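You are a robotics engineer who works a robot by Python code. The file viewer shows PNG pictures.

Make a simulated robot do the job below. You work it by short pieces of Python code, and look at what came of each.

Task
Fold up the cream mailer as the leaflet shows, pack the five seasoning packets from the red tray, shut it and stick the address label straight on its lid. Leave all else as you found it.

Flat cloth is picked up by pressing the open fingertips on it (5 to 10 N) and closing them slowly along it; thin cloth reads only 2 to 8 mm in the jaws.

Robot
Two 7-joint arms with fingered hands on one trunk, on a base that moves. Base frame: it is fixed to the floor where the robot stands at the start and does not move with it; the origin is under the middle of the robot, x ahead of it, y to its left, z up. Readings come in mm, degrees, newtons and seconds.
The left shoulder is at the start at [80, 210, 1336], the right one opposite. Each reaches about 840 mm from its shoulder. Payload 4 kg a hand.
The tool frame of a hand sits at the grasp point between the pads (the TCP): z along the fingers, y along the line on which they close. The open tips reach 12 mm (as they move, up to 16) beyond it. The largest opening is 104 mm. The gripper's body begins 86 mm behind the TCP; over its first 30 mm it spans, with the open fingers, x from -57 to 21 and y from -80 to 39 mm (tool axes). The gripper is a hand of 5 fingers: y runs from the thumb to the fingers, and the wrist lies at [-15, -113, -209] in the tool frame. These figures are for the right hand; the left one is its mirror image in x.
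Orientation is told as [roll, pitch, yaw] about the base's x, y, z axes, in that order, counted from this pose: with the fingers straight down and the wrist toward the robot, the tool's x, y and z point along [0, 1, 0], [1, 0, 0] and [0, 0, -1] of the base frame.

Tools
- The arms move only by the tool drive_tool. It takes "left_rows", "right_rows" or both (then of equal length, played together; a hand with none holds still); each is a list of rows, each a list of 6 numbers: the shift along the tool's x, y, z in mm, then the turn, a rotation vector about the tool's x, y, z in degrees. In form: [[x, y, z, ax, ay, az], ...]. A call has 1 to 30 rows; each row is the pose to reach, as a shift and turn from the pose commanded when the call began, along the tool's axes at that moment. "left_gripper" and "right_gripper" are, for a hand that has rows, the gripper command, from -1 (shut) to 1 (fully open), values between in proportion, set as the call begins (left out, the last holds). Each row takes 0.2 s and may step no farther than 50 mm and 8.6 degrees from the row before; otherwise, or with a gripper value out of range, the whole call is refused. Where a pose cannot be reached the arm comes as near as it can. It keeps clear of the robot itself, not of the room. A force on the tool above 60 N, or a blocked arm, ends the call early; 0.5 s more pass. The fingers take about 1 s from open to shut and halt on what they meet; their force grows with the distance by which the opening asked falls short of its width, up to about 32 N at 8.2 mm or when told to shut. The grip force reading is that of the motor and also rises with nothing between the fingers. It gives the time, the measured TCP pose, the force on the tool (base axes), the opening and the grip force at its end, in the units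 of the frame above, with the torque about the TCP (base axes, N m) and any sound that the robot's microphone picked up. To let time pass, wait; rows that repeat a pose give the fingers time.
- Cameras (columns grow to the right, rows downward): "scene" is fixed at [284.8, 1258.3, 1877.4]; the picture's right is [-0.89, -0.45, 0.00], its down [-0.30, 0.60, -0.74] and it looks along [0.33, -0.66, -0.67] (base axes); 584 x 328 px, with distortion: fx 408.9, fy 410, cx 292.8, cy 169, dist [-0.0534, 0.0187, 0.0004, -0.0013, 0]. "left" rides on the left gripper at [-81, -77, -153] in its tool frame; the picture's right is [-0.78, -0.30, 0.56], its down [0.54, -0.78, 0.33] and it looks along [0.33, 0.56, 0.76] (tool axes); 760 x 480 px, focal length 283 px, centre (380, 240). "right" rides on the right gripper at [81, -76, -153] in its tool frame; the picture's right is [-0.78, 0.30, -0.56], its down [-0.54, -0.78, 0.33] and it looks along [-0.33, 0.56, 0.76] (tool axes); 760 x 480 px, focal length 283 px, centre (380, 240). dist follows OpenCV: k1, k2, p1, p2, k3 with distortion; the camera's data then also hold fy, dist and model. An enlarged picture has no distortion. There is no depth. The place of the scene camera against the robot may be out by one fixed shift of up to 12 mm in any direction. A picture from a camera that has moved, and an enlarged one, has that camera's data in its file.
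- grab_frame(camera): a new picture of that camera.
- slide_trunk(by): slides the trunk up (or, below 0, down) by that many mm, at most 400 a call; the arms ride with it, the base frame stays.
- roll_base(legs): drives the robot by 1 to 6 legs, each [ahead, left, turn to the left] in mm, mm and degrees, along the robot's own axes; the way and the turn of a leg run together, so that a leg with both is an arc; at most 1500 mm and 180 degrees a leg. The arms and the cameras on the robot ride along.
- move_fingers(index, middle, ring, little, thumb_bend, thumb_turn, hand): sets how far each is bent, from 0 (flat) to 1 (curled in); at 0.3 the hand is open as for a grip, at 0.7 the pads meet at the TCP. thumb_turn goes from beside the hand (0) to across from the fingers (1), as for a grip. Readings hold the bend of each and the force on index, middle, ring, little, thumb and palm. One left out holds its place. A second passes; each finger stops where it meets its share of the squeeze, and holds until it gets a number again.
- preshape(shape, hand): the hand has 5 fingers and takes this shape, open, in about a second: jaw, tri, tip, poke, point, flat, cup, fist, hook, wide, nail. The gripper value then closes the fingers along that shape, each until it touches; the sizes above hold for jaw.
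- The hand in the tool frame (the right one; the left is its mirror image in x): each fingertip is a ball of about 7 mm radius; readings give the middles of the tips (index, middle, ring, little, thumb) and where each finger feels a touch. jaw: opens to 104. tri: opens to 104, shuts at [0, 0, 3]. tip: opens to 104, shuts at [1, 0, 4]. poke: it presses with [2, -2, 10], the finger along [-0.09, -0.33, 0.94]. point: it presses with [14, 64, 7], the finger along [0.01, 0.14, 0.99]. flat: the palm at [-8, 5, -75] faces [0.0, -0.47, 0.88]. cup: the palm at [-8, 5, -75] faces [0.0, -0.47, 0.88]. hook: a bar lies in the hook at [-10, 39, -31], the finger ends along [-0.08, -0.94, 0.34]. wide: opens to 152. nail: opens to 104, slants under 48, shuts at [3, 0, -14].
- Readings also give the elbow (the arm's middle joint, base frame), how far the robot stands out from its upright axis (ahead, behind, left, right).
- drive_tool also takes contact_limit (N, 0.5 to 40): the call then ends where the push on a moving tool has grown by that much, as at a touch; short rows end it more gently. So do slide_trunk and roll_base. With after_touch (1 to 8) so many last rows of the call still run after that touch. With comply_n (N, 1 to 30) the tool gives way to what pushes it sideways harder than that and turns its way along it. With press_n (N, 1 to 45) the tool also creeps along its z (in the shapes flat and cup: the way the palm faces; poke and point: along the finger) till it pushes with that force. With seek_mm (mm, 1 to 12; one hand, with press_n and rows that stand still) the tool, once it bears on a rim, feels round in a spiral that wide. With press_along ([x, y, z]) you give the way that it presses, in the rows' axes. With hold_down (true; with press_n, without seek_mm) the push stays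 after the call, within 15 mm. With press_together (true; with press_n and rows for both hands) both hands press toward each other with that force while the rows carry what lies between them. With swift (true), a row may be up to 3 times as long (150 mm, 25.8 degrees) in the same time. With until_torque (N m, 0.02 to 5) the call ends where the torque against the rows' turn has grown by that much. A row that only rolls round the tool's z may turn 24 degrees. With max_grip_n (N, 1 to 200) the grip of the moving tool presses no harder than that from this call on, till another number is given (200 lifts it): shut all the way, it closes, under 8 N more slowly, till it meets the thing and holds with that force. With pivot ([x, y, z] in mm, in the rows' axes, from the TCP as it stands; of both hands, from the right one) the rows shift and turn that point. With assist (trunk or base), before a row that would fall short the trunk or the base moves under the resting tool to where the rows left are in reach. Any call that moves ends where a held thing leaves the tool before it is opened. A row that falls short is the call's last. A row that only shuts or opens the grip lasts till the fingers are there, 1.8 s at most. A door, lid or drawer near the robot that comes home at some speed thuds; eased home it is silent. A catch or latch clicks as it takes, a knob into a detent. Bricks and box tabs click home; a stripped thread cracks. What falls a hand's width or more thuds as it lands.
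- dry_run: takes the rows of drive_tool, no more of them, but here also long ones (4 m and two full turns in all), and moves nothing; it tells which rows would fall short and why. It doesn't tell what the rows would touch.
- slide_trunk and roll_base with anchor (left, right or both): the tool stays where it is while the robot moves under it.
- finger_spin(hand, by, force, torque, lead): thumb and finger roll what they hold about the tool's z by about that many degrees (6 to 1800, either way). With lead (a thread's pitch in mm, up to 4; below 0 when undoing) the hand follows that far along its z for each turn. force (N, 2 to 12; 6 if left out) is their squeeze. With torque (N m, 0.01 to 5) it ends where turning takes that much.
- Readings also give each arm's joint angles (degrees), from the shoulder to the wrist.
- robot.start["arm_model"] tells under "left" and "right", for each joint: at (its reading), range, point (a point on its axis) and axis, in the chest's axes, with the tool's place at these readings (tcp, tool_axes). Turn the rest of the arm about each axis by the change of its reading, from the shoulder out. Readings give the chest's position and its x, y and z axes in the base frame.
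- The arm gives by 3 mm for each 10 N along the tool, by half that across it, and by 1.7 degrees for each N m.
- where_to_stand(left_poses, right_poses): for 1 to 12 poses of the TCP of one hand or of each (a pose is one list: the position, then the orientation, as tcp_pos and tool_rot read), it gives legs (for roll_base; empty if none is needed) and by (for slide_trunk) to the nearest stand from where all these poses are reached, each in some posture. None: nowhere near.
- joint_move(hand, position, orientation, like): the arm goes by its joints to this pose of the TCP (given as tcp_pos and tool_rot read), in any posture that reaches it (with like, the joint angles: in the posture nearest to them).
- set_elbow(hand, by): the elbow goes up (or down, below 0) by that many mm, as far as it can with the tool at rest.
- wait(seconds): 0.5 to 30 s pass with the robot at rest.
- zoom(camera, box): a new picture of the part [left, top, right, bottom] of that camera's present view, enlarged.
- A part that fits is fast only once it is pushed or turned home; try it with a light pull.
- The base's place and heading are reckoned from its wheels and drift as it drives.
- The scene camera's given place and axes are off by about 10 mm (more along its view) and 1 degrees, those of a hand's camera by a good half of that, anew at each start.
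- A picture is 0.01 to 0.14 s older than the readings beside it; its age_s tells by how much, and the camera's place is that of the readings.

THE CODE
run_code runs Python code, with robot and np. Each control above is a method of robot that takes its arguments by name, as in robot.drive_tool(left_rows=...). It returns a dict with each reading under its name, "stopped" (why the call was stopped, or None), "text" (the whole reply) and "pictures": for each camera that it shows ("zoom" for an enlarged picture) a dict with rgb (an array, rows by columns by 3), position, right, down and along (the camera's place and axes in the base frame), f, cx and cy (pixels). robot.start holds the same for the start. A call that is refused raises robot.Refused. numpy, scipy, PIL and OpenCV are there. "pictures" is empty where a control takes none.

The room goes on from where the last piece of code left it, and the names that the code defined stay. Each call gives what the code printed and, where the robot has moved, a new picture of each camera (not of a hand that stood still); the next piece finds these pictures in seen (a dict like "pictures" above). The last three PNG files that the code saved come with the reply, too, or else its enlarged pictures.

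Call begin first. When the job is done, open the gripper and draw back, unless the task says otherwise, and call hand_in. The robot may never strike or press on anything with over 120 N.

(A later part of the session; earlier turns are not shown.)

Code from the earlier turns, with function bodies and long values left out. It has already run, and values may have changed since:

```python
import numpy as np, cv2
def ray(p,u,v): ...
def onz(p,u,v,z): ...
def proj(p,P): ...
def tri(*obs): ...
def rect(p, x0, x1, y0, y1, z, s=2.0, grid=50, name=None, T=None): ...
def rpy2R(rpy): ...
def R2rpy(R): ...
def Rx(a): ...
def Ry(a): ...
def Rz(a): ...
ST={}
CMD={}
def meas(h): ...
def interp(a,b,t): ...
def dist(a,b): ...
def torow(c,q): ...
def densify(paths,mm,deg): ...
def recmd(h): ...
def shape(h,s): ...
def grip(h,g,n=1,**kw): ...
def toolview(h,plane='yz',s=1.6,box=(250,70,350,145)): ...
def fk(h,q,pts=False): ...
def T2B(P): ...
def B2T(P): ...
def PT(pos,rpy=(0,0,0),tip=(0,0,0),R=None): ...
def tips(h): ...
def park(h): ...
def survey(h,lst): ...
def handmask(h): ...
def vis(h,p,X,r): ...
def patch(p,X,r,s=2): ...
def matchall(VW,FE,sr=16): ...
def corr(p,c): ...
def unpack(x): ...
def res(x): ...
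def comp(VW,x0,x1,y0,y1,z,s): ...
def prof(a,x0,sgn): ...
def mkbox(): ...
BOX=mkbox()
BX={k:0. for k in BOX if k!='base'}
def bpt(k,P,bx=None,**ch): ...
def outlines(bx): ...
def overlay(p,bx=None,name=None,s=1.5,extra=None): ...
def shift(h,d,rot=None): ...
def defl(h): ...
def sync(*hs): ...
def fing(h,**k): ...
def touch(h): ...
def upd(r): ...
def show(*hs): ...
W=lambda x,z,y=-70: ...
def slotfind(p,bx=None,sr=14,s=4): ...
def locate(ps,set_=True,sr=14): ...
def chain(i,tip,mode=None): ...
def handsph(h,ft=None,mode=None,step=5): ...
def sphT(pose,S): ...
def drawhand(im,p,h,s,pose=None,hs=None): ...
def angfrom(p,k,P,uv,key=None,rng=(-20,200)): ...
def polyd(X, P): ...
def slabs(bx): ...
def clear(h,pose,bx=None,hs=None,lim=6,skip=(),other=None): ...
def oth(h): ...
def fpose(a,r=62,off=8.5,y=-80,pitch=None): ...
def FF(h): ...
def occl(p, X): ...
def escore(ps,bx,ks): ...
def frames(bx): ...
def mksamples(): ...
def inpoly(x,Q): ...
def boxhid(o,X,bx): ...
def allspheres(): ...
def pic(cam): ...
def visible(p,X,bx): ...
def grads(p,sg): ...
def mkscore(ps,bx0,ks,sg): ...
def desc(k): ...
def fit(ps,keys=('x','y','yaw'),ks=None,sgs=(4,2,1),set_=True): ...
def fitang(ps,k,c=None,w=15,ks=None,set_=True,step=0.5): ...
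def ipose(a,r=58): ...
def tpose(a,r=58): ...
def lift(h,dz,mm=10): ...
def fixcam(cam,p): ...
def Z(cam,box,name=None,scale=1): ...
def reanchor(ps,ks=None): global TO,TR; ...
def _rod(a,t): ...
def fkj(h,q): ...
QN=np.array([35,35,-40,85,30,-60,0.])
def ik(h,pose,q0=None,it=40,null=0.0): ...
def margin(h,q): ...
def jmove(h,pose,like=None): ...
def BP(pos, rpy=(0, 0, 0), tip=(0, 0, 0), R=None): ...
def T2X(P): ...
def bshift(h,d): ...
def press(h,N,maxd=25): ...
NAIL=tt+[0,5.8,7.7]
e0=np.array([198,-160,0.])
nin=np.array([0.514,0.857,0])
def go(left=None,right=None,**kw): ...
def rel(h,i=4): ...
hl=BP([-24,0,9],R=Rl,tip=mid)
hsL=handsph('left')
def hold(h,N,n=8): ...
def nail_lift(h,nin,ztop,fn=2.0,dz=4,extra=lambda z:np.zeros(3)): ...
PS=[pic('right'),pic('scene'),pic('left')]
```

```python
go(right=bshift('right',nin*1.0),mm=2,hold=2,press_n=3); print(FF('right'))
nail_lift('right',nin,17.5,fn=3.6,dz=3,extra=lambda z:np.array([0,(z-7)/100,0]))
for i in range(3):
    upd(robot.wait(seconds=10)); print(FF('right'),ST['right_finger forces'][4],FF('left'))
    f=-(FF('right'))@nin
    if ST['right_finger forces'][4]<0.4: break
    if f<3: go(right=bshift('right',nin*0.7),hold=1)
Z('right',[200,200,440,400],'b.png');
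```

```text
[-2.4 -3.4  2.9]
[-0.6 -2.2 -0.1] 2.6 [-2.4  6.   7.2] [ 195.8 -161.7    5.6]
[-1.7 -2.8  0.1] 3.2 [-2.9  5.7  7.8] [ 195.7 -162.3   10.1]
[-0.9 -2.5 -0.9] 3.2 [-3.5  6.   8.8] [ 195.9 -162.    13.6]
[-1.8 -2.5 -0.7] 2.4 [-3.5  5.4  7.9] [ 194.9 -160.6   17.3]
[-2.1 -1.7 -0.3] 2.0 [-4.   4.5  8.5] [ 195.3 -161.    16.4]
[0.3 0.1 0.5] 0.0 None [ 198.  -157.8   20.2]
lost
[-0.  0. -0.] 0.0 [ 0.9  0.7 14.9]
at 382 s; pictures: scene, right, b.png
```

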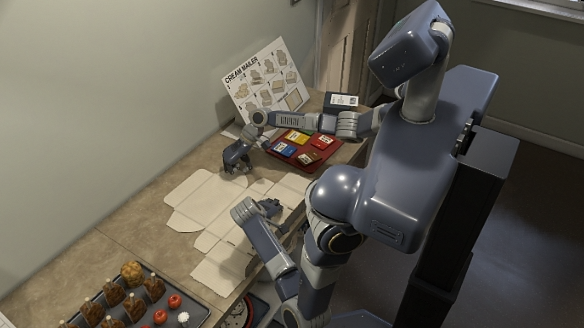

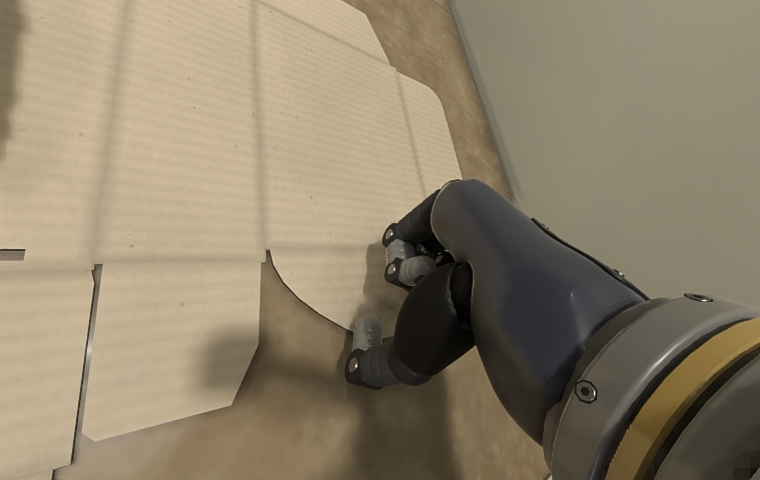

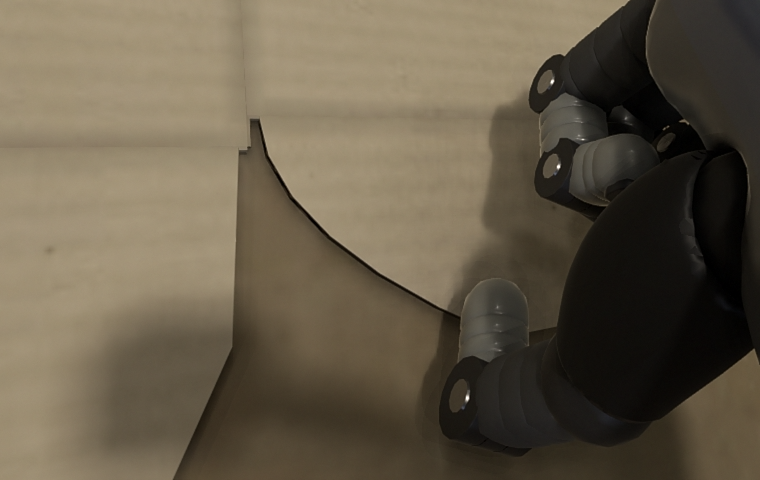

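```python
go(right=bshift('right',[-10,-20,90]),mm=20)
shape('right','flat'); upd(robot.wait(seconds=1)); fing('right',thumb_bend=1.0,thumb_turn=0.0); upd(robot.wait(seconds=1)); print(ST['right_fingertips'])
PS=[pic('right'),pic('scene'),pic('left')]; fit(PS,('x','y','yaw'))
hsF=handsph('right'); it=np.array(ST['right_fingertips'][0])
def mind(h,pose,bx,hs,ign=(),other=None,lim=25):
    c=clear(h,pose,bx,hs,lim=lim,other=other); c={k:v for k,v in c.items() if not any((a in('*',k[0]) and b in('*',k[1])) for a,b in ign)}
    k=min(c,key=c.get) if c else None; return (c[k],k) if c else (lim,None)
def flatR(yaw,slope,roll): # flat hand: heading, slope of fingers below level, roll about the fingers
    return Rz(yaw)@Ry(slope)@Rx(roll)@rpy2R([0,-35,0])
ot=oth('right')
for a in(15,30,50,70,90,110):
    out=[]
    for yaw in(60,70,80,90):
        for sl in(15,25,35,45):
            for ro in(-30,0,30,60):
                tp=bpt('B',[132,-103,-9],B=a); pose=PT(tp,R=Rz(BX['yaw'])@flatR(yaw,sl,ro),tip=it)
                q,e=ik('right',pose,QN,it=25)
                if e>1: continue
                m,k=mind('right',pose,dict(BX,B=a,eBR=15),hsF,ign=[('ix2','B'),('ix2','eBR')],other=ot); out.append((m,yaw,sl,ro,k,round(margin('right',q))))
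    out.sort(key=lambda o:-o[0]); print(a,out[:6])
```

```text
[[10.4, 96.0, -24.7], [-10.9, 105.9, -19.1], [-33.3, 98.0, -24.0], [-55.0, 74.9, -36.8], [45.9, 51.5, -48.5]]
fit {'x': -56.6, 'y': -8.8, 'yaw': -0.5} score 0.59 n 1119
15 [(-6.1, 60, 35, 0, ('md1', 'eBR'), 44), (-6.3, 60, 35, -30, ('md2', 'DR'), 53), (-6.5, 70, 35, -30, ('md2', 'DR'), 51), (-7.3, 70, 45, 30, ('md2', 'table'), 29), (-7.3, 80, 45, 30, ('md2', 'table'), 27), (-7.4, 60, 45, -30, ('rg2', 'DR'), 46)]
30 [(-2.8, 70, 45, 30, ('ix1', 'eBR'), 27), (-3.2, 60, 35, 0, ('md1', 'eBR'), 41), (-4.1, 80, 45, 30, ('ix1', 'eBR'), 25), (-5.2, 70, 35, 30, ('ix1', 'eBR'), 31), (-5.5, 90, 15, 0, ('ix0', 'eBR'), 14), (-6.2, 70, 35, 0, ('rg1', 'DR'), 39)]
50 [(-1.3, 90, 15, 30, ('ix1', 'eBR'), 12), (-2.1, 90, 15, 0, ('ix1', 'eBR'), 27), (-3.3, 60, 45, 30, ('ix1', 'eBR'), 25), (-3.8, 60, 35, 0, ('ix1', 'eBR'), 38), (-4.3, 90, 25, 30, ('ix1', 'eBR'), 23), (-4.6, 60, 35, 30, ('ix1', 'eBR'), 31)]
70 [(0.8, 90, 15, 30, ('ix1', 'eBR'), 21), (-0.0, 90, 15, 0, ('ix1', 'eBR'), 30), (0.0, 90, 25, 60, ('ix1', 'eBR'), 13), (-0.7, 90, 25, 30, ('ix1', 'eBR'), 21), (-1.5, 90, 25, 0, ('ix1', 'eBR'), 30), (-2.7, 80, 15, 30, ('ix1', 'eBR'), 26)]
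90 [(3.3, 90, 25, 60, ('ix1', 'eBR'), 12), (3.1, 90, 15, 30, ('ix1', 'eBR'), 20), (2.7, 90, 25, 30, ('ix1', 'eBR'), 20), (2.3, 90, 15, 0, ('ix1', 'eBR'), 29), (2.3, 90, 15, 60, ('lt2', 'table'), 11), (1.9, 90, 25, 0, ('ix1', 'eBR'), 29)]
110 [(6.0, 90, 25, 30, ('ix1', 'eBR'), 19), (5.3, 90, 25, 0, ('ix1', 'eBR'), 28), (5.2, 90, 15, 30, ('ix1', 'eBR'), 19), (4.6, 90, 15, 0, ('ix1', 'eBR'), 28), (4.6, 90, 35, 0, ('ix1', 'DR'), 26), (4.5, 90, 45, 0, ('ix1', 'DR'), 23)]
at 388 s; pictures: scene, right, 401_zoom.png
```

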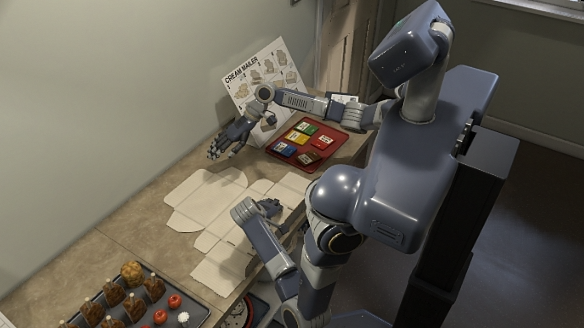

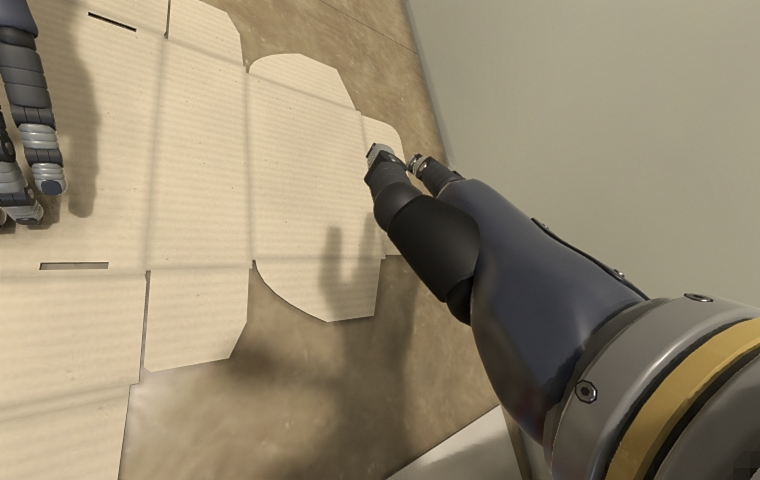

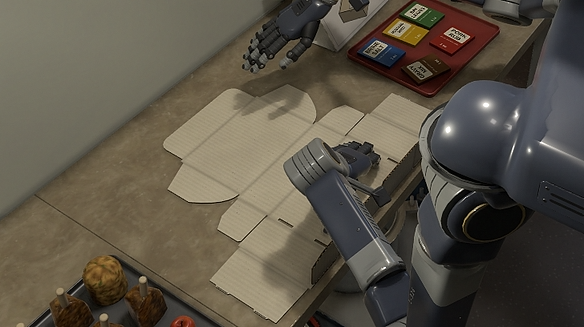

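```python
fing('right',thumb_bend=0.0,thumb_turn=0.0); upd(robot.wait(seconds=0.7)); print(ST['right_fingertips']); hsF=handsph('right'); it=np.array(ST['right_fingertips'][0])
RF=flatR(88,16,0)
pre=BP([135,-215,14],R=RF,tip=it); print(clear('right',pre,hs=hsF,lim=10),ik('right',pre,null=1))
pre2=BP([135,-215,60],R=RF,tip=it)
CMD['left']=meas('left'); lift('left',100,15); shape('left','jaw'); grip('left',-0.3,1,hold=5)
g=np.array([-74.5,22,50])
go(left=[BP(g+[0,0,70]),BP(g)],mm=20,hold=1)
grip('left',-1,1,hold=4,max_grip_n=6); show('left')
def tiltpose(a):
    c=np.array([355,0,0]); return BP(c+Ry(a)@(g-c),R=Ry(a)@rpy2R([0,0,0]))
print([ik('left',tiltpose(a)) for a in(9,18)])
print(robot.dry_run(right_rows=[torow(CMD['right'],q) for q in(pre2,pre)])['text'][:600])
```

```text
[[10.4, 96.0, -24.7], [-10.9, 105.9, -19.1], [-33.3, 98.0, -24.0], [-55.0, 74.9, -36.8], [86.1, 22.7, -51.9]]
{('md2', 'table'): 4.9, ('th2', 'table'): 8.9, ('rg2', 'table'): 7.0, ('ix2', 'table'): 7.0, ('th0', 'tray'): 5.2, ('th2', 'tray'): -5.8, ('th1', 'tray'): -1.8} (array([  28. ,   59.4,  -45.8,    4. ,   93.9,  -87.9, -125.8]), 16.3)
  !off left [5.4 0.8]
  !off left [5.9 0.8]
  !off left [5.7 1.1]
  !off left [6.4 1.2]
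left tcp [-130.9   14.9   43.7] rpy [-0.2  0.2 -1.7] F [ 0.  -0.2  0.2] ff [3.9, 1.3, 1.7, 0.0, 6.6, 0.1] w 0.2 
    tips [[-128.9, 9.3, 39.7], [-127.7, 26.4, 39.3], [-128.3, 41.5, 42.8], [-127.6, 57.4, 56.0], [-141.7, 14.9, 40.5]] q [ 28. -22. -58. 120. -33. -73.  22.]
    touch 0 T [-133.     7.6   38.1] rel tip(tool) [-1.8 -4.   1.6]
    touch 1 T [-134.8   26.3   38.7] rel tip(tool) [-0.3 -7.1  0.7]
    touch 2 T [-133.6   42.1   41.5] rel tip(tool) [ 0.4 -5.3  1.3]
    touch 4 T [-137.1   15.5   40.5] rel tip(tool) [0.7 4.5 0. ]
[(array([  23.9,   27.9,  -73.3,  121.2,    5.4, -111.2,   54.6]), 0.0), (array([ -75.2,   48. ,   57.1,  113.5,  -49.8, -110.9,   -9.8]), 0.0)]
right hand would fall short: row 2 (row 2: joint 4 at its end (1 is at the shoulder); short by 47.0 mm and 0.0 degrees; the last pose is in reach with the trunk moved by -50.0 mm; with assist the robot looks for a place from which the rows are in reach)
right fingertips at the last pose, as now bent (base frame): [[865.0, 335.0, 876.0], [889.0, 344.0, 873.0], [909.0, 332.0, 875.0], [928.0, 303.0, 879.0], [749.0, 204.0, 889.0]]
at 402 s; pictures: scene, right, left
```

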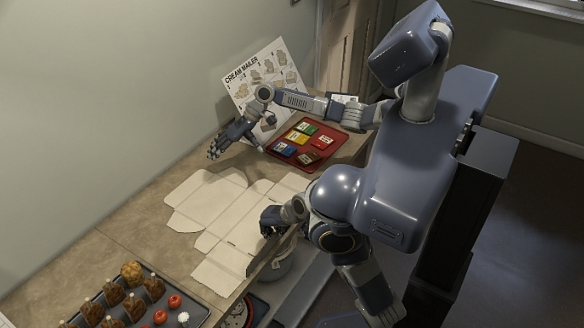

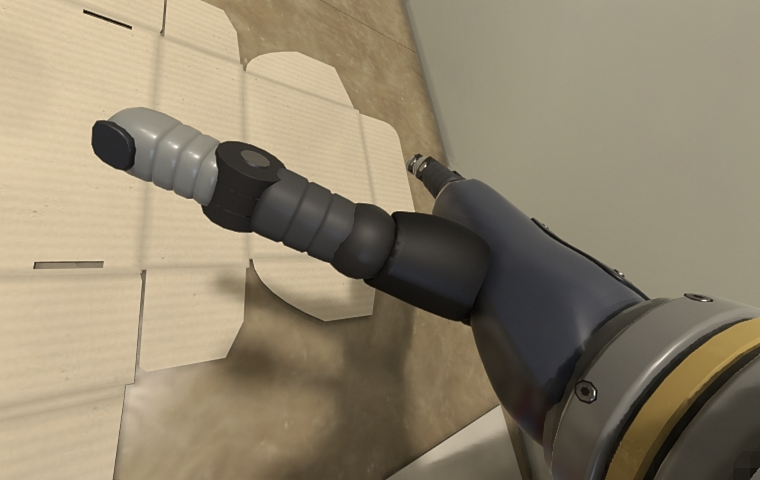

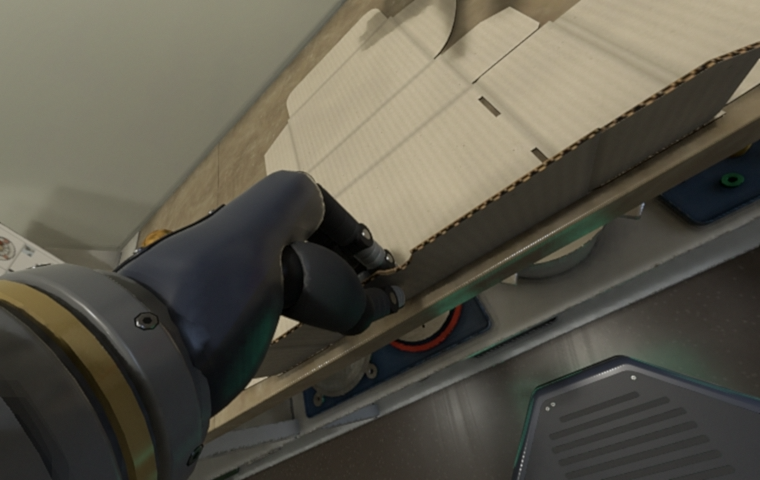

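```python
sync('left'); g=T2X(B2T(CMD['left'][0])); print(g)
def tiltpose(a,k=0.4):
    c=np.array([355,0,0]); return BP(c+Ry(a)@(g-c),R=Ry(a*k)@rpy2R([0,0,-1.2]))
for k in(0,0.4): print([ik('left',tiltpose(a,k)) for a in(8,16)])
print(robot.dry_run(left_rows=[torow(CMD['left'],tiltpose(a)) for a in(4,8,12,16)])['text'][:400])
shape('right','point'); upd(robot.wait(seconds=1)); fing('right',index=0.0); upd(robot.wait(seconds=0.5)); print(ST['right_fingertips'])
hsP=handsph('right'); it=np.array(ST['right_fingertips'][0])
hlP=(hl,hsL)
res_={}
for a in(12,30,50,70,90,110):
    out=[]
    for yaw in(70,80,90):
        for sl in(35,45):
            for ro in(-20,0,20,40):
              for xy in((135,-103),(150,-103),(162,-110)):
                tp=bpt('B',[*xy,-9],B=a); pose=PT(tp,R=Rz(BX['yaw'])@flatR(yaw,sl,ro),tip=it)
                m,k=mind('right',pose,dict(BX,B=a,eBR=12,DR=10),hsP,ign=[('ix2','B'),('ix2','eBR'),('ix2','lid'),('ix2','DR')],other=hlP); res_[a,yaw,sl,ro,xy]=(m,k); out.append((m,yaw,sl,ro,xy,k))
    out.sort(key=lambda o:-o[0]); print(a,out[:5])
keys={k[1:] for k in res_}; best=sorted(keys,key=lambda k:-min(res_[(a,)+k][0] for a in(30,50,70,90,110)))[:6]
for k in best: print(k,[res_[(a,)+k] for a in(12,30,50,70,90,110)])
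```

```text
sync left [6.4 1.2]
[-74.6  22.9  43.7]
[(array([ 39.3,   3.8, -84.2, 124.7, -21.5, -96.8,  36.7]), 0.1), (array([ 104.5,  -17.4, -140.4,  126.1,  -31. , -103.5,   15.8]), 0.2)]
[(array([  28.6,   10.2,  -74.4,  123.7,  -14.3, -101.8,   40.6]), 0.2), (array([ 103.6,  -25.8, -133.7,  122.8,  -33.4, -107.5,    7.5]), 0.2)]
every row is in reach
left fingertips at the last pose, as now bent (base frame): [[711.0, 582.0, 1018.0], [714.0, 599.0, 1018.0], [715.0, 615.0, 1021.0], [719.0, 631.0, 1034.0], [699.0, 590.0, 1020.0]]
[[9.1, 75.4, -4.9], [-10.2, -7.0, -58.0], [-25.4, -10.3, -63.7], [-37.2, -10.0, -68.4], [18.5, 30.8, -26.5]]
12 [(1.5, 70, 45, -20, (150, -103), ('ix2', 'table')), (1.5, 70, 45, 0, (150, -103), ('ix2', 'table')), (1.5, 80, 45, -20, (150, -103), ('ix1', 'DR')), (1.3, 80, 45, 0, (150, -103), ('ix1', 'DR')), (1.1, 90, 45, -20, (150, -103), ('ix1', 'DR'))]
30 [(2.8, 70, 45, -20, (135, -103), ('ix1', 'B')), (2.0, 80, 45, -20, (135, -103), ('ix1', 'eBR')), (1.7, 70, 45, 0, (135, -103), ('ix1', 'B')), (1.5, 70, 45, -20, (150, -103), ('ix1', 'DR')), (1.2, 70, 35, -20, (135, -103), ('ix1', 'eBR'))]
50 [(-3.4, 70, 35, 0, (135, -103), ('ix1', 'DR')), (-3.7, 70, 35, -20, (135, -103), ('lt0', 'DR')), (-4.0, 70, 35, 0, (150, -103), ('ix1', 'DR')), (-5.2, 70, 35, 0, (162, -110), ('ix1', 'DR')), (-5.6, 70, 45, 20, (135, -103), ('ix1', 'DR'))]
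70 [(0.5, 90, 35, 40, (135, -103), ('palm', 'DR')), (-1.5, 90, 35, 40, (150, -103), ('th2', 'DR')), (-3.2, 90, 35, 40, (162, -110), ('th2', 'DR')), (-4.7, 90, 45, 40, (162, -110), ('palm', 'DR')), (-5.5, 80, 35, 40, (162, -110), ('palm', 'DR'))]
90 [(3.9, 90, 35, 20, (135, -103), ('ix1', 'DR')), (2.2, 70, 35, 40, (135, -103), ('ix1', 'DR')), (2.2, 70, 35, 40, (150, -103), ('ix1', 'DR')), (2.0, 70, 35, 40, (162, -110), ('th2', 'DR')), (1.9, 80, 35, 20, (135, -103), ('ix1', 'DR'))]
110 [(7.7, 90, 35, 20, (135, -103), ('th2', 'DR')), (7.5, 90, 45, 0, (162, -110), ('th2', 'DR')), (7.3, 90, 35, 0, (162, -110), ('th2', 'DR')), (7.2, 90, 35, 0, (135, -103), ('ix1', 'DR')), (7.2, 90, 45, 0, (135, -103), ('ix1', 'DR'))]
(80, 35, 40, (135, -103)) [(-8.6, ('md1', 'eBR')), (-4.6, ('ix1', 'DR')), (-8.7, ('ix1', 'DR')), (-8.5, ('palm', 'DR')), (-0.4, ('th2', 'DR')), (-4.5, ('th2', 'DR'))]
(80, 35, 40, (150, -103)) [(-3.6, ('ix1', 'DR')), (-6.3, ('ix1', 'DR')), (-8.7, ('ix1', 'DR')), (-8.5, ('palm', 'DR')), (-3.5, ('th2', 'DR')), (-9.0, ('th1', 'DR'))]
(70, 35, 20, (162, -110)) [(-2.6, ('ix1', 'DR')), (-4.1, ('ix1', 'DR')), (-7.6, ('ix1', 'DR')), (-9.0, ('ix1', 'DR')), (-2.2, ('palm', 'DR')), (-7.4, ('th2', 'DR'))]
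(70, 35, 20, (135, -103)) [(-6.2, ('md1', 'eBR')), (-5.1, ('md1', 'eBR')), (-6.1, ('ix1', 'DR')), (-9.1, ('palm', 'DR')), (-4.5, ('palm', 'DR')), (-5.5, ('th2', 'DR'))]
(80, 35, 40, (162, -110)) [(-4.8, ('ix1', 'DR')), (-7.5, ('ix1', 'DR')), (-9.1, ('ix1', 'DR')), (-5.5, ('palm', 'DR')), (-4.7, ('th2', 'DR')), (-8.2, ('th2', 'DR'))]
(90, 35, 40, (135, -103)) [(-2.7, ('ix1', 'eBR')), (-6.8, ('ix1', 'DR')), (-9.3, ('ix1', 'DR')), (0.5, ('palm', 'DR')), (-0.0, ('th2', 'DR')), (3.1, ('th2', 'DR'))]
at 406 s; pictures: scene, right
```

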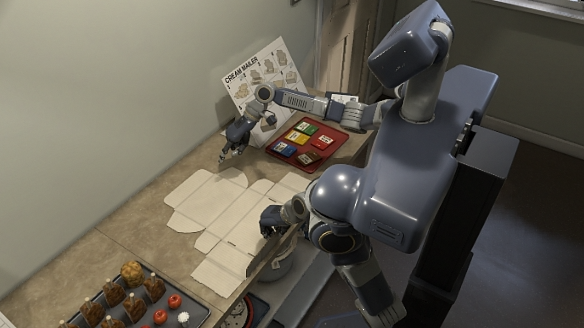

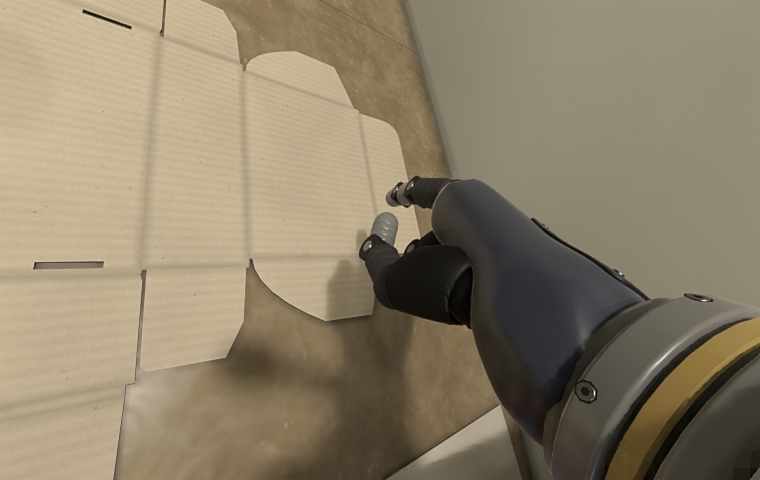

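```python
def fing(h,n=3,**k):
    prev=None
    for i in range(n):
        r=upd(robot.move_fingers(hand=h,**k)); ft=np.array(ST[h+'_fingertips'])
        if prev is not None and np.abs(ft-prev).max()<2.5: break
        prev=ft
    print('fing',i,ft.tolist()); return r
fing('right',index=0.0)
hsP=handsph('right'); it=np.array(ST['right_fingertips'][0])
def bpose(a,out=0,dz=0):
    A=[12,30,50,70,90,115]; f=lambda v:np.interp(a,A,v)
    yaw=f([75,75,80,86,88,88]); R=flatR(yaw,f([45,40,30,24,22,22]),f([-10,-10,10,20,15,10]))
    tp=bpt('B',[f([150,140,135,133,132,132]),-103,-9],B=a)+[0,0,dz]-out*Rz(BX['yaw']+yaw)[:,0]
    return PT(tp,R=Rz(BX['yaw'])@R,tip=it)
q=QN
for a in(12,20,30,40,50,60,70,80,90,100,110):
    q,e=ik('right',bpose(a),q,null=1); print(a,q.round(),e,clear('right',bpose(a),dict(BX,B=a,eBR=12,DR=10),hsP,lim=0,other=hlP))
print(ik('right',bpose(12,60),QN,null=1),clear('right',bpose(12,60),BX,hsP,lim=5),T2X(B2T(bpose(12,60)[0]+bpose(12,60)[1]@it)))
```

```text
fing 2 [[11.8, 93.9, -22.7], [-10.2, -7.0, -58.0], [-25.4, -10.3, -63.7], [-37.2, -10.0, -68.4], [18.5, 30.8, -26.5]]
12 [ 33.  50. -63.  59.  66. -72. -71.] 0.0 {('ix2', 'B'): -3.2, ('ix2', 'lid'): -3.1, ('th2', 'eBR'): -8.7, ('ix2', 'eBR'): -0.9, ('th1', 'eBR'): -5.8, ('ix2', 'DR'): -7.4, ('ix1', 'DR'): -2.4}
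20 [ 37.  51. -67.  62.  70. -70. -71.] 0.0 {('ix2', 'B'): -6.6, ('ix2', 'lid'): -2.9, ('th2', 'eBR'): -8.9, ('ix2', 'eBR'): -4.2, ('th1', 'eBR'): -5.2, ('ix1', 'eBR'): -0.3, ('ix2', 'DR'): -6.4, ('ix1', 'DR'): -2.8}
30 [ 40.  50. -69.  65.  73. -70. -71.] 0.0 {('ix2', 'B'): -7.6, ('ix2', 'lid'): -1.3, ('th2', 'eBR'): -8.3, ('ix2', 'eBR'): -6.7, ('th1', 'eBR'): -4.6, ('ix1', 'eBR'): -2.9, ('ix2', 'DR'): -3.0, ('ix1', 'DR'): -2.0}
40 [ 41.  50. -68.  62.  80. -72. -71.] 0.0 {('ix2', 'B'): -6.3, ('ix1', 'B'): -0.4, ('th2', 'eBR'): -9.2, ('ix2', 'eBR'): -8.0, ('th1', 'eBR'): -5.3, ('ix1', 'eBR'): -5.5, ('ix2', 'DR'): -2.7, ('ix1', 'DR'): -2.7}
50 [ 41.  49. -67.  57.  87. -76. -70.] 0.0 {('ix2', 'B'): -4.8, ('ix1', 'B'): -0.1, ('th2', 'eBR'): -7.8, ('ix2', 'eBR'): -8.0, ('th1', 'eBR'): -3.9, ('ix1', 'eBR'): -8.0, ('ix2', 'DR'): -1.4, ('ix1', 'DR'): -1.4}
60 [ 41.  50. -66.  54.  91. -79. -71.] 0.0 {('ix2', 'B'): -3.3, ('th2', 'eBR'): -7.6, ('ix2', 'eBR'): -5.2, ('th1', 'eBR'): -2.1, ('ix1', 'eBR'): -5.2, ('ix2', 'DR'): -0.3, ('ix1', 'DR'): -0.3}
70 [ 39.  50. -66.  50.  95. -83. -73.] 0.0 {('ix2', 'B'): -1.8, ('th2', 'eBR'): -7.7, ('ix2', 'eBR'): -2.2, ('th1', 'eBR'): -0.6, ('ix1', 'eBR'): -2.2}
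80 [ 41.  50. -67.  52.  96. -83. -75.] 0.0 {('ix2', 'B'): -0.8, ('th2', 'eBR'): -7.7, ('ix2', 'eBR'): -0.8, ('th1', 'eBR'): -1.1, ('ix1', 'eBR'): -0.2}
90 [ 43.  49. -68.  54.  96. -83. -78.] 0.0 {('th2', 'eBR'): -7.9, ('th1', 'eBR'): -1.8}
100 [ 46.  48. -69.  57.  96. -82. -78.] 0.0 {('th2', 'eBR'): -7.8, ('th1', 'eBR'): -1.5}
110 [ 48.  47. -71.  61.  95. -81. -79.] 0.0 {('th2', 'eBR'): -8.2, ('th1', 'eBR'): -1.1}
(array([ 42.3,  50. , -65. ,  61.3,  67.9, -74.6, -77. ]), 0.0) {('ix2', 'eBR'): -0.0, ('ix2', 'table'): 1.5} [ 134.5 -161.     8.5]
at 410 s; pictures: scene, right
```

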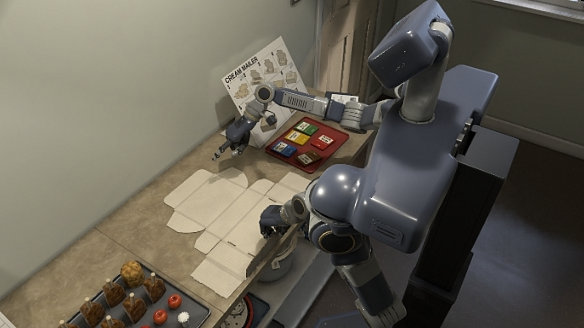

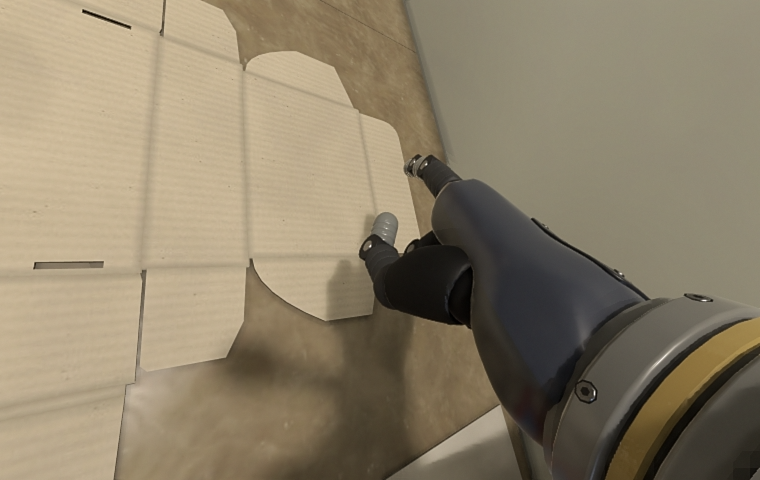

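```python
fing('right',5,thumb_bend=0.0,thumb_turn=0.0)
hsP=handsph('right'); it=np.array(ST['right_fingertips'][0])
for a in(12,30,50,70,90,110):
    print(a,{k:v for k,v in clear('right',bpose(a),dict(BX,B=a,eBR=12,DR=10),hsP,lim=6,other=hlP).items() if k[0][:2]!='ix'})
def tiltbx(a):
    c=np.array([355,0,0]); o=Rz(BX['yaw'])@(c+Ry(a)@(-c)); return dict(BX,tilt=a,x=BX['x']+o[0],y=BX['y']+o[1],z=o[2])
for out in(110,90,70,50,30,0): print(out,clear('right',bpose(12,out,1),tiltbx(15),hsP,lim=5),ik('right',bpose(12,out,1),QN)[1])
```

```text
fing 4 [[11.8, 93.9, -22.7], [-10.2, -7.0, -58.0], [-25.4, -10.3, -63.7], [-37.2, -10.0, -68.4], [43.3, -75.3, -13.2]]
12 {}
30 {}
50 {}
70 {}
90 {}
110 {}
110 {('ix2', 'table'): 2.5, ('th2', 'tray'): 3.8} 0.2
90 {('ix2', 'table'): 2.5, ('th2', 'tray'): 3.8} 0.2
70 {('ix2', 'table'): 2.5, ('th2', 'tray'): 3.8} 0.1
50 {('ix0', 'eBR'): -2.2, ('th0', 'IR'): 1.8, ('th1', 'IR'): 3.2, ('ix2', 'table'): 2.5, ('th2', 'tray'): 3.8} 0.1
30 {('ix0', 'eBR'): -9.3, ('th0', 'IR'): -2.5, ('th1', 'IR'): -2.5, ('ix2', 'table'): 2.5, ('th2', 'tray'): 3.9} 0.1
0 {('md0', 'eBR'): 2.6, ('ix1', 'eBR'): 3.3, ('ix0', 'eBR'): -8.7, ('th0', 'IR'): 3.8, ('th1', 'IR'): 3.8, ('ix2', 'table'): 2.5} 0.0
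at 416 s; pictures: scene, right
```

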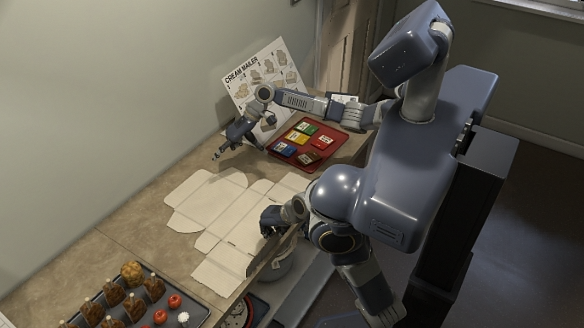

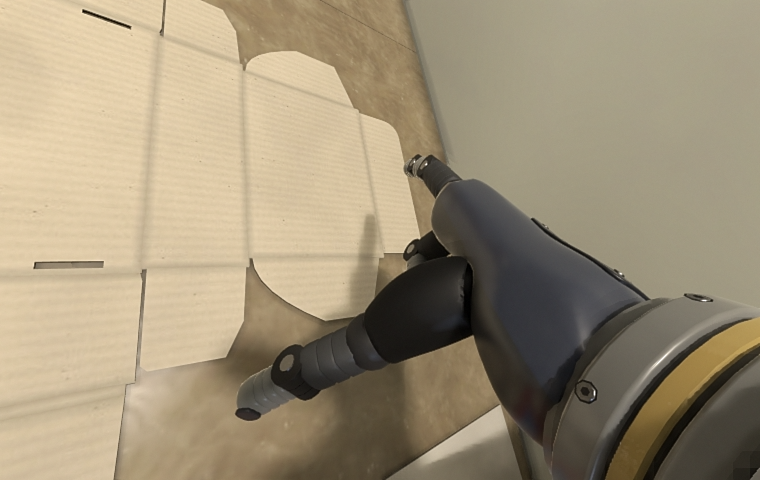

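```python
for i in range(6):
    upd(robot.move_fingers(hand='right',thumb_bend=0.0,thumb_turn=0.0)); print(ST['right_fingertips'][4],ST['right_bend'][4:])
hsP=handsph('right'); it=np.array(ST['right_fingertips'][0])
for a in(12,30,50,70,90,110):
    print(a,{k:v for k,v in clear('right',bpose(a),dict(BX,B=a,eBR=12,DR=10),hsP,lim=8,other=hlP).items() if k[0][:2]!='ix'})
for out in(110,90,70,50,30,0): print(out,clear('right',bpose(12,out,1),tiltbx(15),hsP,lim=5),ik('right',bpose(12,out,1),QN)[1])
```

```text
[49.4, -78.1, -17.2] [0.03, 0.65]
[57.1, -75.9, -21.1] [0.04, 0.61]
[64.8, -75.2, -26.5] [0.02, 0.58]
[69.0, -74.1, -28.8] [0.02, 0.51]
[75.0, -71.1, -33.7] [0.05, 0.46]
[83.0, -69.2, -41.0] [0.04, 0.39]
12 {}
30 {}
50 {}
70 {}
90 {}
110 {}
110 {('ix2', 'table'): 2.5} 0.2
90 {('ix2', 'table'): 2.5} 0.2
70 {('ix2', 'table'): 2.5} 0.1
50 {('ix0', 'eBR'): -2.2, ('th0', 'IR'): -2.3, ('th1', 'IR'): -6.0, ('ix2', 'table'): 2.5} 0.1
30 {('ix0', 'eBR'): -9.3, ('th0', 'IR'): -1.0, ('th2', 'IR'): 4.0, ('th1', 'IR'): -10.7, ('ix2', 'table'): 2.5} 0.1
0 {('md0', 'eBR'): 2.6, ('ix1', 'eBR'): 3.3, ('ix0', 'eBR'): -8.7, ('th0', 'IR'): 1.0, ('th2', 'IR'): 2.0, ('th1', 'IR'): -11.1, ('ix2', 'table'): 2.5} 0.0
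at 423 s; pictures: scene, right
```

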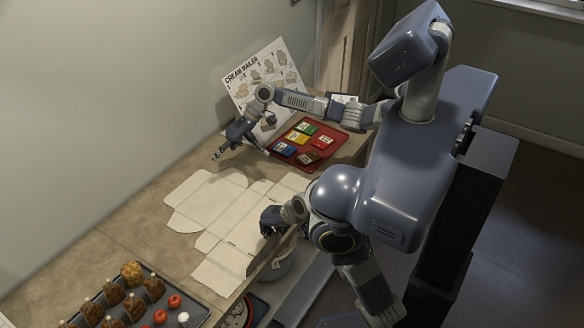

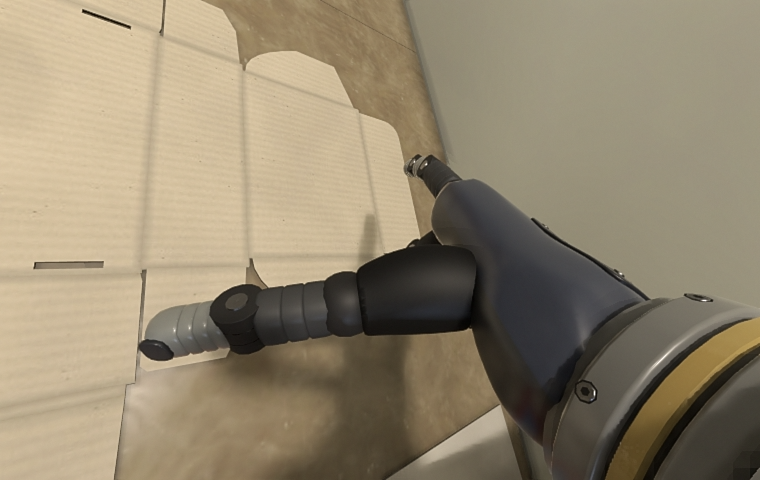

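```python
shape('right','poke'); upd(robot.wait(seconds=1)); print(ST['right_fingertips']); shape('right','poke'); fing('right',4,index=0.0)
hsP=handsph('right'); it=np.array(ST['right_fingertips'][0])
for a in(12,30,50,70,90,110):
    print(a,{k:v for k,v in clear('right',bpose(a),dict(BX,B=a,eBR=12,DR=10),hsP,lim=8,other=hlP).items() if k[0][:2]!='ix'})
for out in(110,90,70,50,30,0): print(out,clear('right',bpose(12,out,1),tiltbx(15),hsP,lim=5),ik('right',bpose(12,out,1),QN)[1])
```

```text
[[2.7, -0.4, 3.0], [-8.8, -4.0, -47.3], [-25.1, -7.1, -54.6], [-36.7, -8.1, -61.8], [5.6, -2.8, -41.1]]
fing 1 [[2.8, 0.8, 2.8], [-8.8, -4.0, -47.3], [-25.1, -7.1, -54.6], [-36.7, -8.1, -61.8], [5.6, -2.8, -41.1]]
12 {('md0', 'lid'): 7.5, ('md1', 'lid'): 7.5}
30 {('rg0', 'lid'): 3.3, ('md1', 'lid'): 3.4, ('rg1', 'lid'): 3.3, ('md0', 'lid'): 3.4}
50 {('lt0', 'lid'): -3.9, ('rg0', 'lid'): -9.5, ('md2', 'lid'): -6.2, ('lt1', 'lid'): 7.4, ('md1', 'lid'): -7.6, ('rg1', 'lid'): 2.5, ('rg2', 'lid'): 5.9, ('md0', 'lid'): -9.0, ('palm', 'lid'): -2.0, ('th2', 'eBR'): 6.3, ('th1', 'eBR'): 6.3, ('lt2', 'DR'): 1.4, ('lt0', 'DR'): -6.1, ('rg0', 'DR'): -1.3, ('md2', 'DR'): -7.9, ('lt1', 'DR'): 6.9, ('th2', 'DR'): 4.4, ('md1', 'DR'): -7.9, ('rg1', 'DR'): 2.5, ('rg2', 'DR'): -4.9, ('palm', 'DR'): -12.8, ('th1', 'DR'): 4.8}
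70 {('th2', 'lid'): 4.8, ('palm', 'lid'): -11.8, ('th2', 'eBR'): 4.3, ('th1', 'eBR'): 4.3, ('th2', 'DR'): -9.0, ('palm', 'DR'): -13.5, ('th1', 'DR'): -6.3, ('th0', 'DR'): -9.8}
90 {('th2', 'eBR'): 6.9, ('th1', 'eBR'): 6.9, ('th2', 'DR'): -1.3, ('th1', 'DR'): -2.9, ('th0', 'DR'): -3.0}
110 {('th2', 'DR'): 6.1, ('th1', 'DR'): 6.1}
110 {('rg0', 'eBR'): 1.7, ('md0', 'eBR'): -9.3, ('ix0', 'eBR'): -8.9, ('th0', 'IR'): 3.5, ('th1', 'IR'): 3.8, ('ix2', 'table'): 2.5} 0.1
90 {('rg0', 'eBR'): -1.9, ('md2', 'eBR'): -3.4, ('th2', 'eBR'): 3.4, ('rg1', 'eBR'): 3.0, ('md0', 'eBR'): -9.3, ('ix0', 'eBR'): -8.0, ('ix2', 'table'): 2.5} 0.0
70 {('rg0', 'eBR'): 2.1, ('md2', 'eBR'): -6.1, ('ix1', 'eBR'): 4.1, ('th2', 'eBR'): 1.8, ('rg2', 'eBR'): 2.6, ('rg1', 'eBR'): 2.2, ('th1', 'eBR'): 2.1, ('md0', 'eBR'): -8.0, ('ix0', 'eBR'): -9.3, ('th0', 'eBR'): 3.7, ('rg1', 'DR'): 1.7, ('rg0', 'DR'): 1.6, ('ix2', 'table'): 2.5} 0.0
50 {('md0', 'B'): -7.2, ('ix0', 'B'): -0.8, ('md0', 'lid'): 0.7, ('md2', 'eBR'): -5.6, ('ix1', 'eBR'): 2.8, ('th2', 'eBR'): 0.4, ('md1', 'eBR'): 5.0, ('rg1', 'eBR'): 4.5, ('rg2', 'eBR'): 3.6, ('md0', 'eBR'): -8.3, ('ix0', 'eBR'): -9.2, ('th1', 'eBR'): -11.2, ('th0', 'eBR'): -8.1, ('rg0', 'DR'): -7.5, ('rg1', 'DR'): -7.6, ('md0', 'DR'): -3.9, ('ix2', 'table'): 2.5} 0.0
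30 {('md0', 'B'): -7.3, ('ix1', 'B'): 1.5, ('ix0', 'B'): -7.9, ('rg0', 'lid'): -7.2, ('rg1', 'lid'): -7.1, ('md0', 'lid'): -9.6, ('md2', 'eBR'): -6.8, ('ix1', 'eBR'): 1.5, ('th2', 'eBR'): -0.9, ('md1', 'eBR'): 4.6, ('th1', 'eBR'): -12.2, ('ix0', 'eBR'): -3.1, ('th0', 'eBR'): -6.7, ('rg0', 'DR'): -7.0, ('md2', 'DR'): 1.9, ('md1', 'DR'): 3.2, ('rg1', 'DR'): -9.0, ('rg2', 'DR'): -6.7, ('md0', 'DR'): -0.8, ('ix2', 'table'): 2.5} 0.1
0 {('md2', 'B'): -3.1, ('ix1', 'B'): -0.6, ('th2', 'B'): -2.9, ('th1', 'B'): 3.2, ('md0', 'B'): 0.3, ('ix0', 'B'): -9.5, ('rg0', 'lid'): -9.1, ('md2', 'lid'): -7.3, ('ix1', 'lid'): 0.8, ('th2', 'lid'): 2.0, ('md1', 'lid'): 1.5, ('rg1', 'lid'): -9.5, ('rg2', 'lid'): -6.2, ('md0', 'lid'): -8.2, ('ix0', 'lid'): -1.3, ('th0', 'eBR'): -4.7, ('th2', 'eBR'): 2.5, ('th1', 'eBR'): -11.0, ('md2', 'DR'): -2.2, ('rg2', 'DR'): -3.3, ('rg1', 'DR'): -3.3, ('ix2', 'table'): 2.5} 0.2
at 428 s; pictures: scene, right
```

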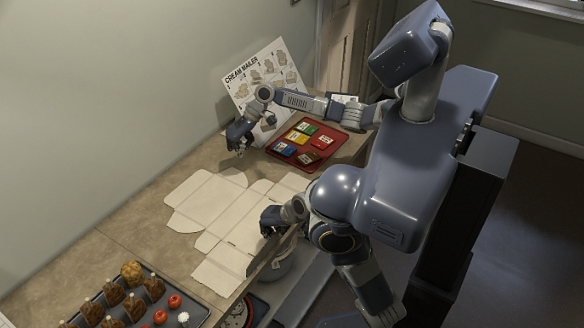

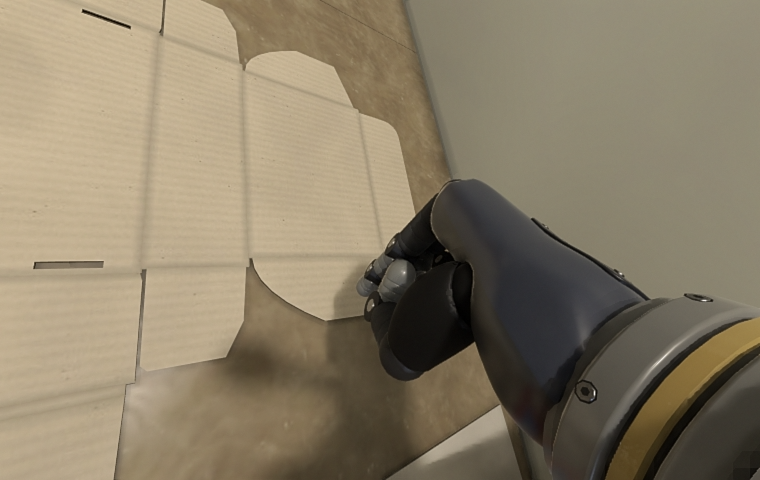

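```python
go(right=CMD['right'],max_grip_n=200)
fing('right',4,index=0.0); print(ST['right_finger forces'])
hsP=handsph('right'); it=np.array(ST['right_fingertips'][0])
if it[1]>80:
  for a in(12,30,50,70,90,110):
    print(a,{k:v for k,v in clear('right',bpose(a),dict(BX,B=a,eBR=12,DR=10),hsP,lim=8,other=hlP).items() if k[0][:2]!='ix'})
  for out in(110,90,70,50,30,0): print(out,clear('right',bpose(12,out,1),tiltbx(15),hsP,lim=5),ik('right',bpose(12,out,1),QN)[1])
```

```text
fing 3 [[12.1, 98.3, -26.2], [-8.8, -4.0, -47.3], [-25.1, -7.1, -54.6], [-36.7, -8.1, -61.8], [5.6, -2.8, -41.1]]
[0.0, 0.1, 0.1, 0.1, 0.0, 0.0]
12 {}
30 {}
50 {}
70 {}
90 {}
110 {}
110 {('ix2', 'table'): 2.5} 0.3
90 {('ix2', 'table'): 2.5} 0.2
70 {('ix2', 'table'): 2.5} 0.2
50 {('ix0', 'eBR'): 1.6, ('ix2', 'table'): 2.5} 0.1
30 {('ix0', 'eBR'): -8.8, ('ix2', 'table'): 2.5} 0.1
0 {('md0', 'eBR'): 2.6, ('ix1', 'eBR'): 4.5, ('ix0', 'eBR'): -9.1, ('ix2', 'table'): 2.5} 0.1
at 434 s; pictures: scene, right
```

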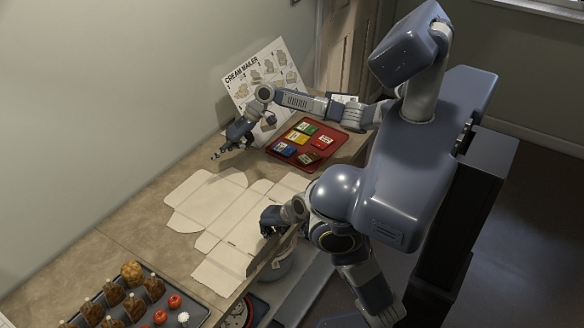

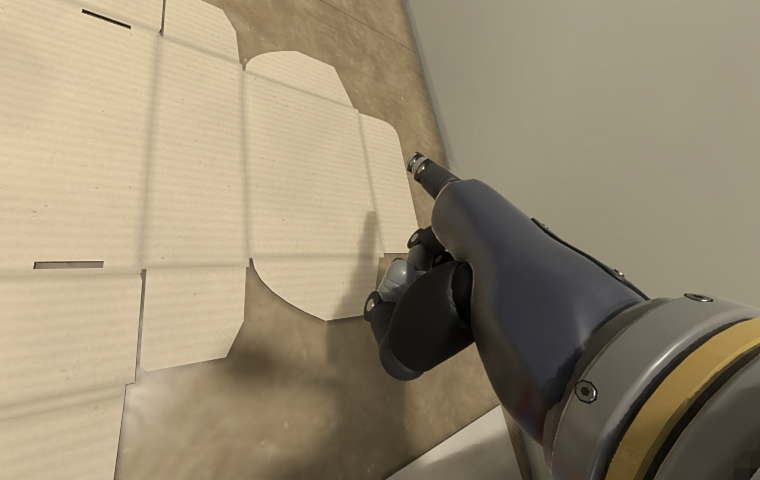

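```python
R0f=flatR(90,45,-10)
ins=lambda y,z=10,x=163: BP([x,y,z],R=R0f,tip=it)
for y in(-180,-160,-140,-120,-103): print(y,clear('right',ins(y),tiltbx(13),hsP,lim=6),clear('right',ins(y),BX,hsP,lim=6).keys(),ik('right',ins(y),QN))
go(right=[ins(-185,70),ins(-180,11)],mm=20,hold=1); sync('right')
go(left=[tiltpose(a) for a in np.arange(1,13.1,1)],mm=8,hold=2); show()
PS=[pic('right'),pic('scene')]; overlay(PS[0],tiltbx(13),'a.png'); overlay(PS[1],tiltbx(13),'b.png',2);
```

```text
-180 {('ix2', 'table'): 3.0} dict_keys([('ix2', 'table')]) (array([  26.2,   60.6,  -54.4,   30.4,   73.7,  -79.2, -105.4]), 0.1)
-160 {('ix2', 'table'): 3.0} dict_keys([('ix2', 'table')]) (array([  25.1,   59.8,  -54.8,   32.7,   73.3,  -78.5, -102.5]), 0.0)
-140 {('ix2', 'table'): 3.0} dict_keys([('ix2', 'DR'), ('ix2', 'table')]) (array([ 23.8,  59.2, -55.1,  34.4,  72.9, -77.7, -99.8]), 0.0)
-120 {('ix1', 'DR'): 2.1, ('ix0', 'DR'): 5.4, ('ix2', 'table'): 3.0} dict_keys([('ix2', 'DR'), ('ix2', 'table')]) (array([ 22.3,  58.7, -55.4,  35.8,  72.6, -76.8, -97.2]), 0.0)
-103 {('rg0', 'DR'): -2.2, ('ix1', 'DR'): -7.5, ('md1', 'DR'): 1.3, ('rg1', 'DR'): -2.2, ('md0', 'DR'): -0.1, ('ix0', 'DR'): -7.5, ('ix2', 'table'): 3.0} dict_keys([('ix2', 'lid'), ('ix2', 'DR'), ('ix2', 'table')]) (array([ 20.8,  58.4, -55.6,  36.6,  72.3, -76. , -95.2]), 0.0)
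  sync right [3.1 0.4]
left tcp [-108.3   15.3  139.2] rpy [-0.1  5.6 -1.4] F [-0.3  0.1 -0.6] ff [4.0, 1.5, 1.3, 0.4, 7.0, 0.1] w 0.2 
    tips [[-106.6, 8.9, 135.1], [-105.6, 25.5, 135.2], [-104.9, 42.8, 138.8], [-104.0, 57.9, 151.4], [-119.9, 14.4, 136.2]] q [  18.   25.  -64.  124.   -0. -113.   48.]
    touch 0 T [-111.7    8.1  136.3] rel tip(tool) [-0.9 -5.1 -0.7]
    touch 1 T [-111.4   26.2  137. ] rel tip(tool) [ 0.6 -5.9 -1.2]
    touch 2 T [-111.4   42.2  138.9] rel tip(tool) [-0.7 -6.5  0.5]
    touch 3 T [-109.5   57.6  151.9] rel tip(tool) [-0.4 -5.6  0. ]
    touch 4 T [-115.    15.5  137.4] rel tip(tool) [ 1.2  4.7 -1.7]
right tcp [ 129.7 -287.2    4.7] rpy [-7.1 10.7 95.3] F [0.4 0.4 0.1] ff [0.0, 0.1, 0.1, 0.1, 0.0, 0.1] w 87.8 
    tips [[105.1, -187.9, 10.5], [132.1, -281.9, 52.6], [147.4, -281.8, 62.3], [158.0, -280.3, 70.9], [118.7, -283.5, 44.6]] q [  27.   61.  -57.   32.   76.  -79. -104.]
at 440 s; pictures: scene, right, left, a.png, b.png
```

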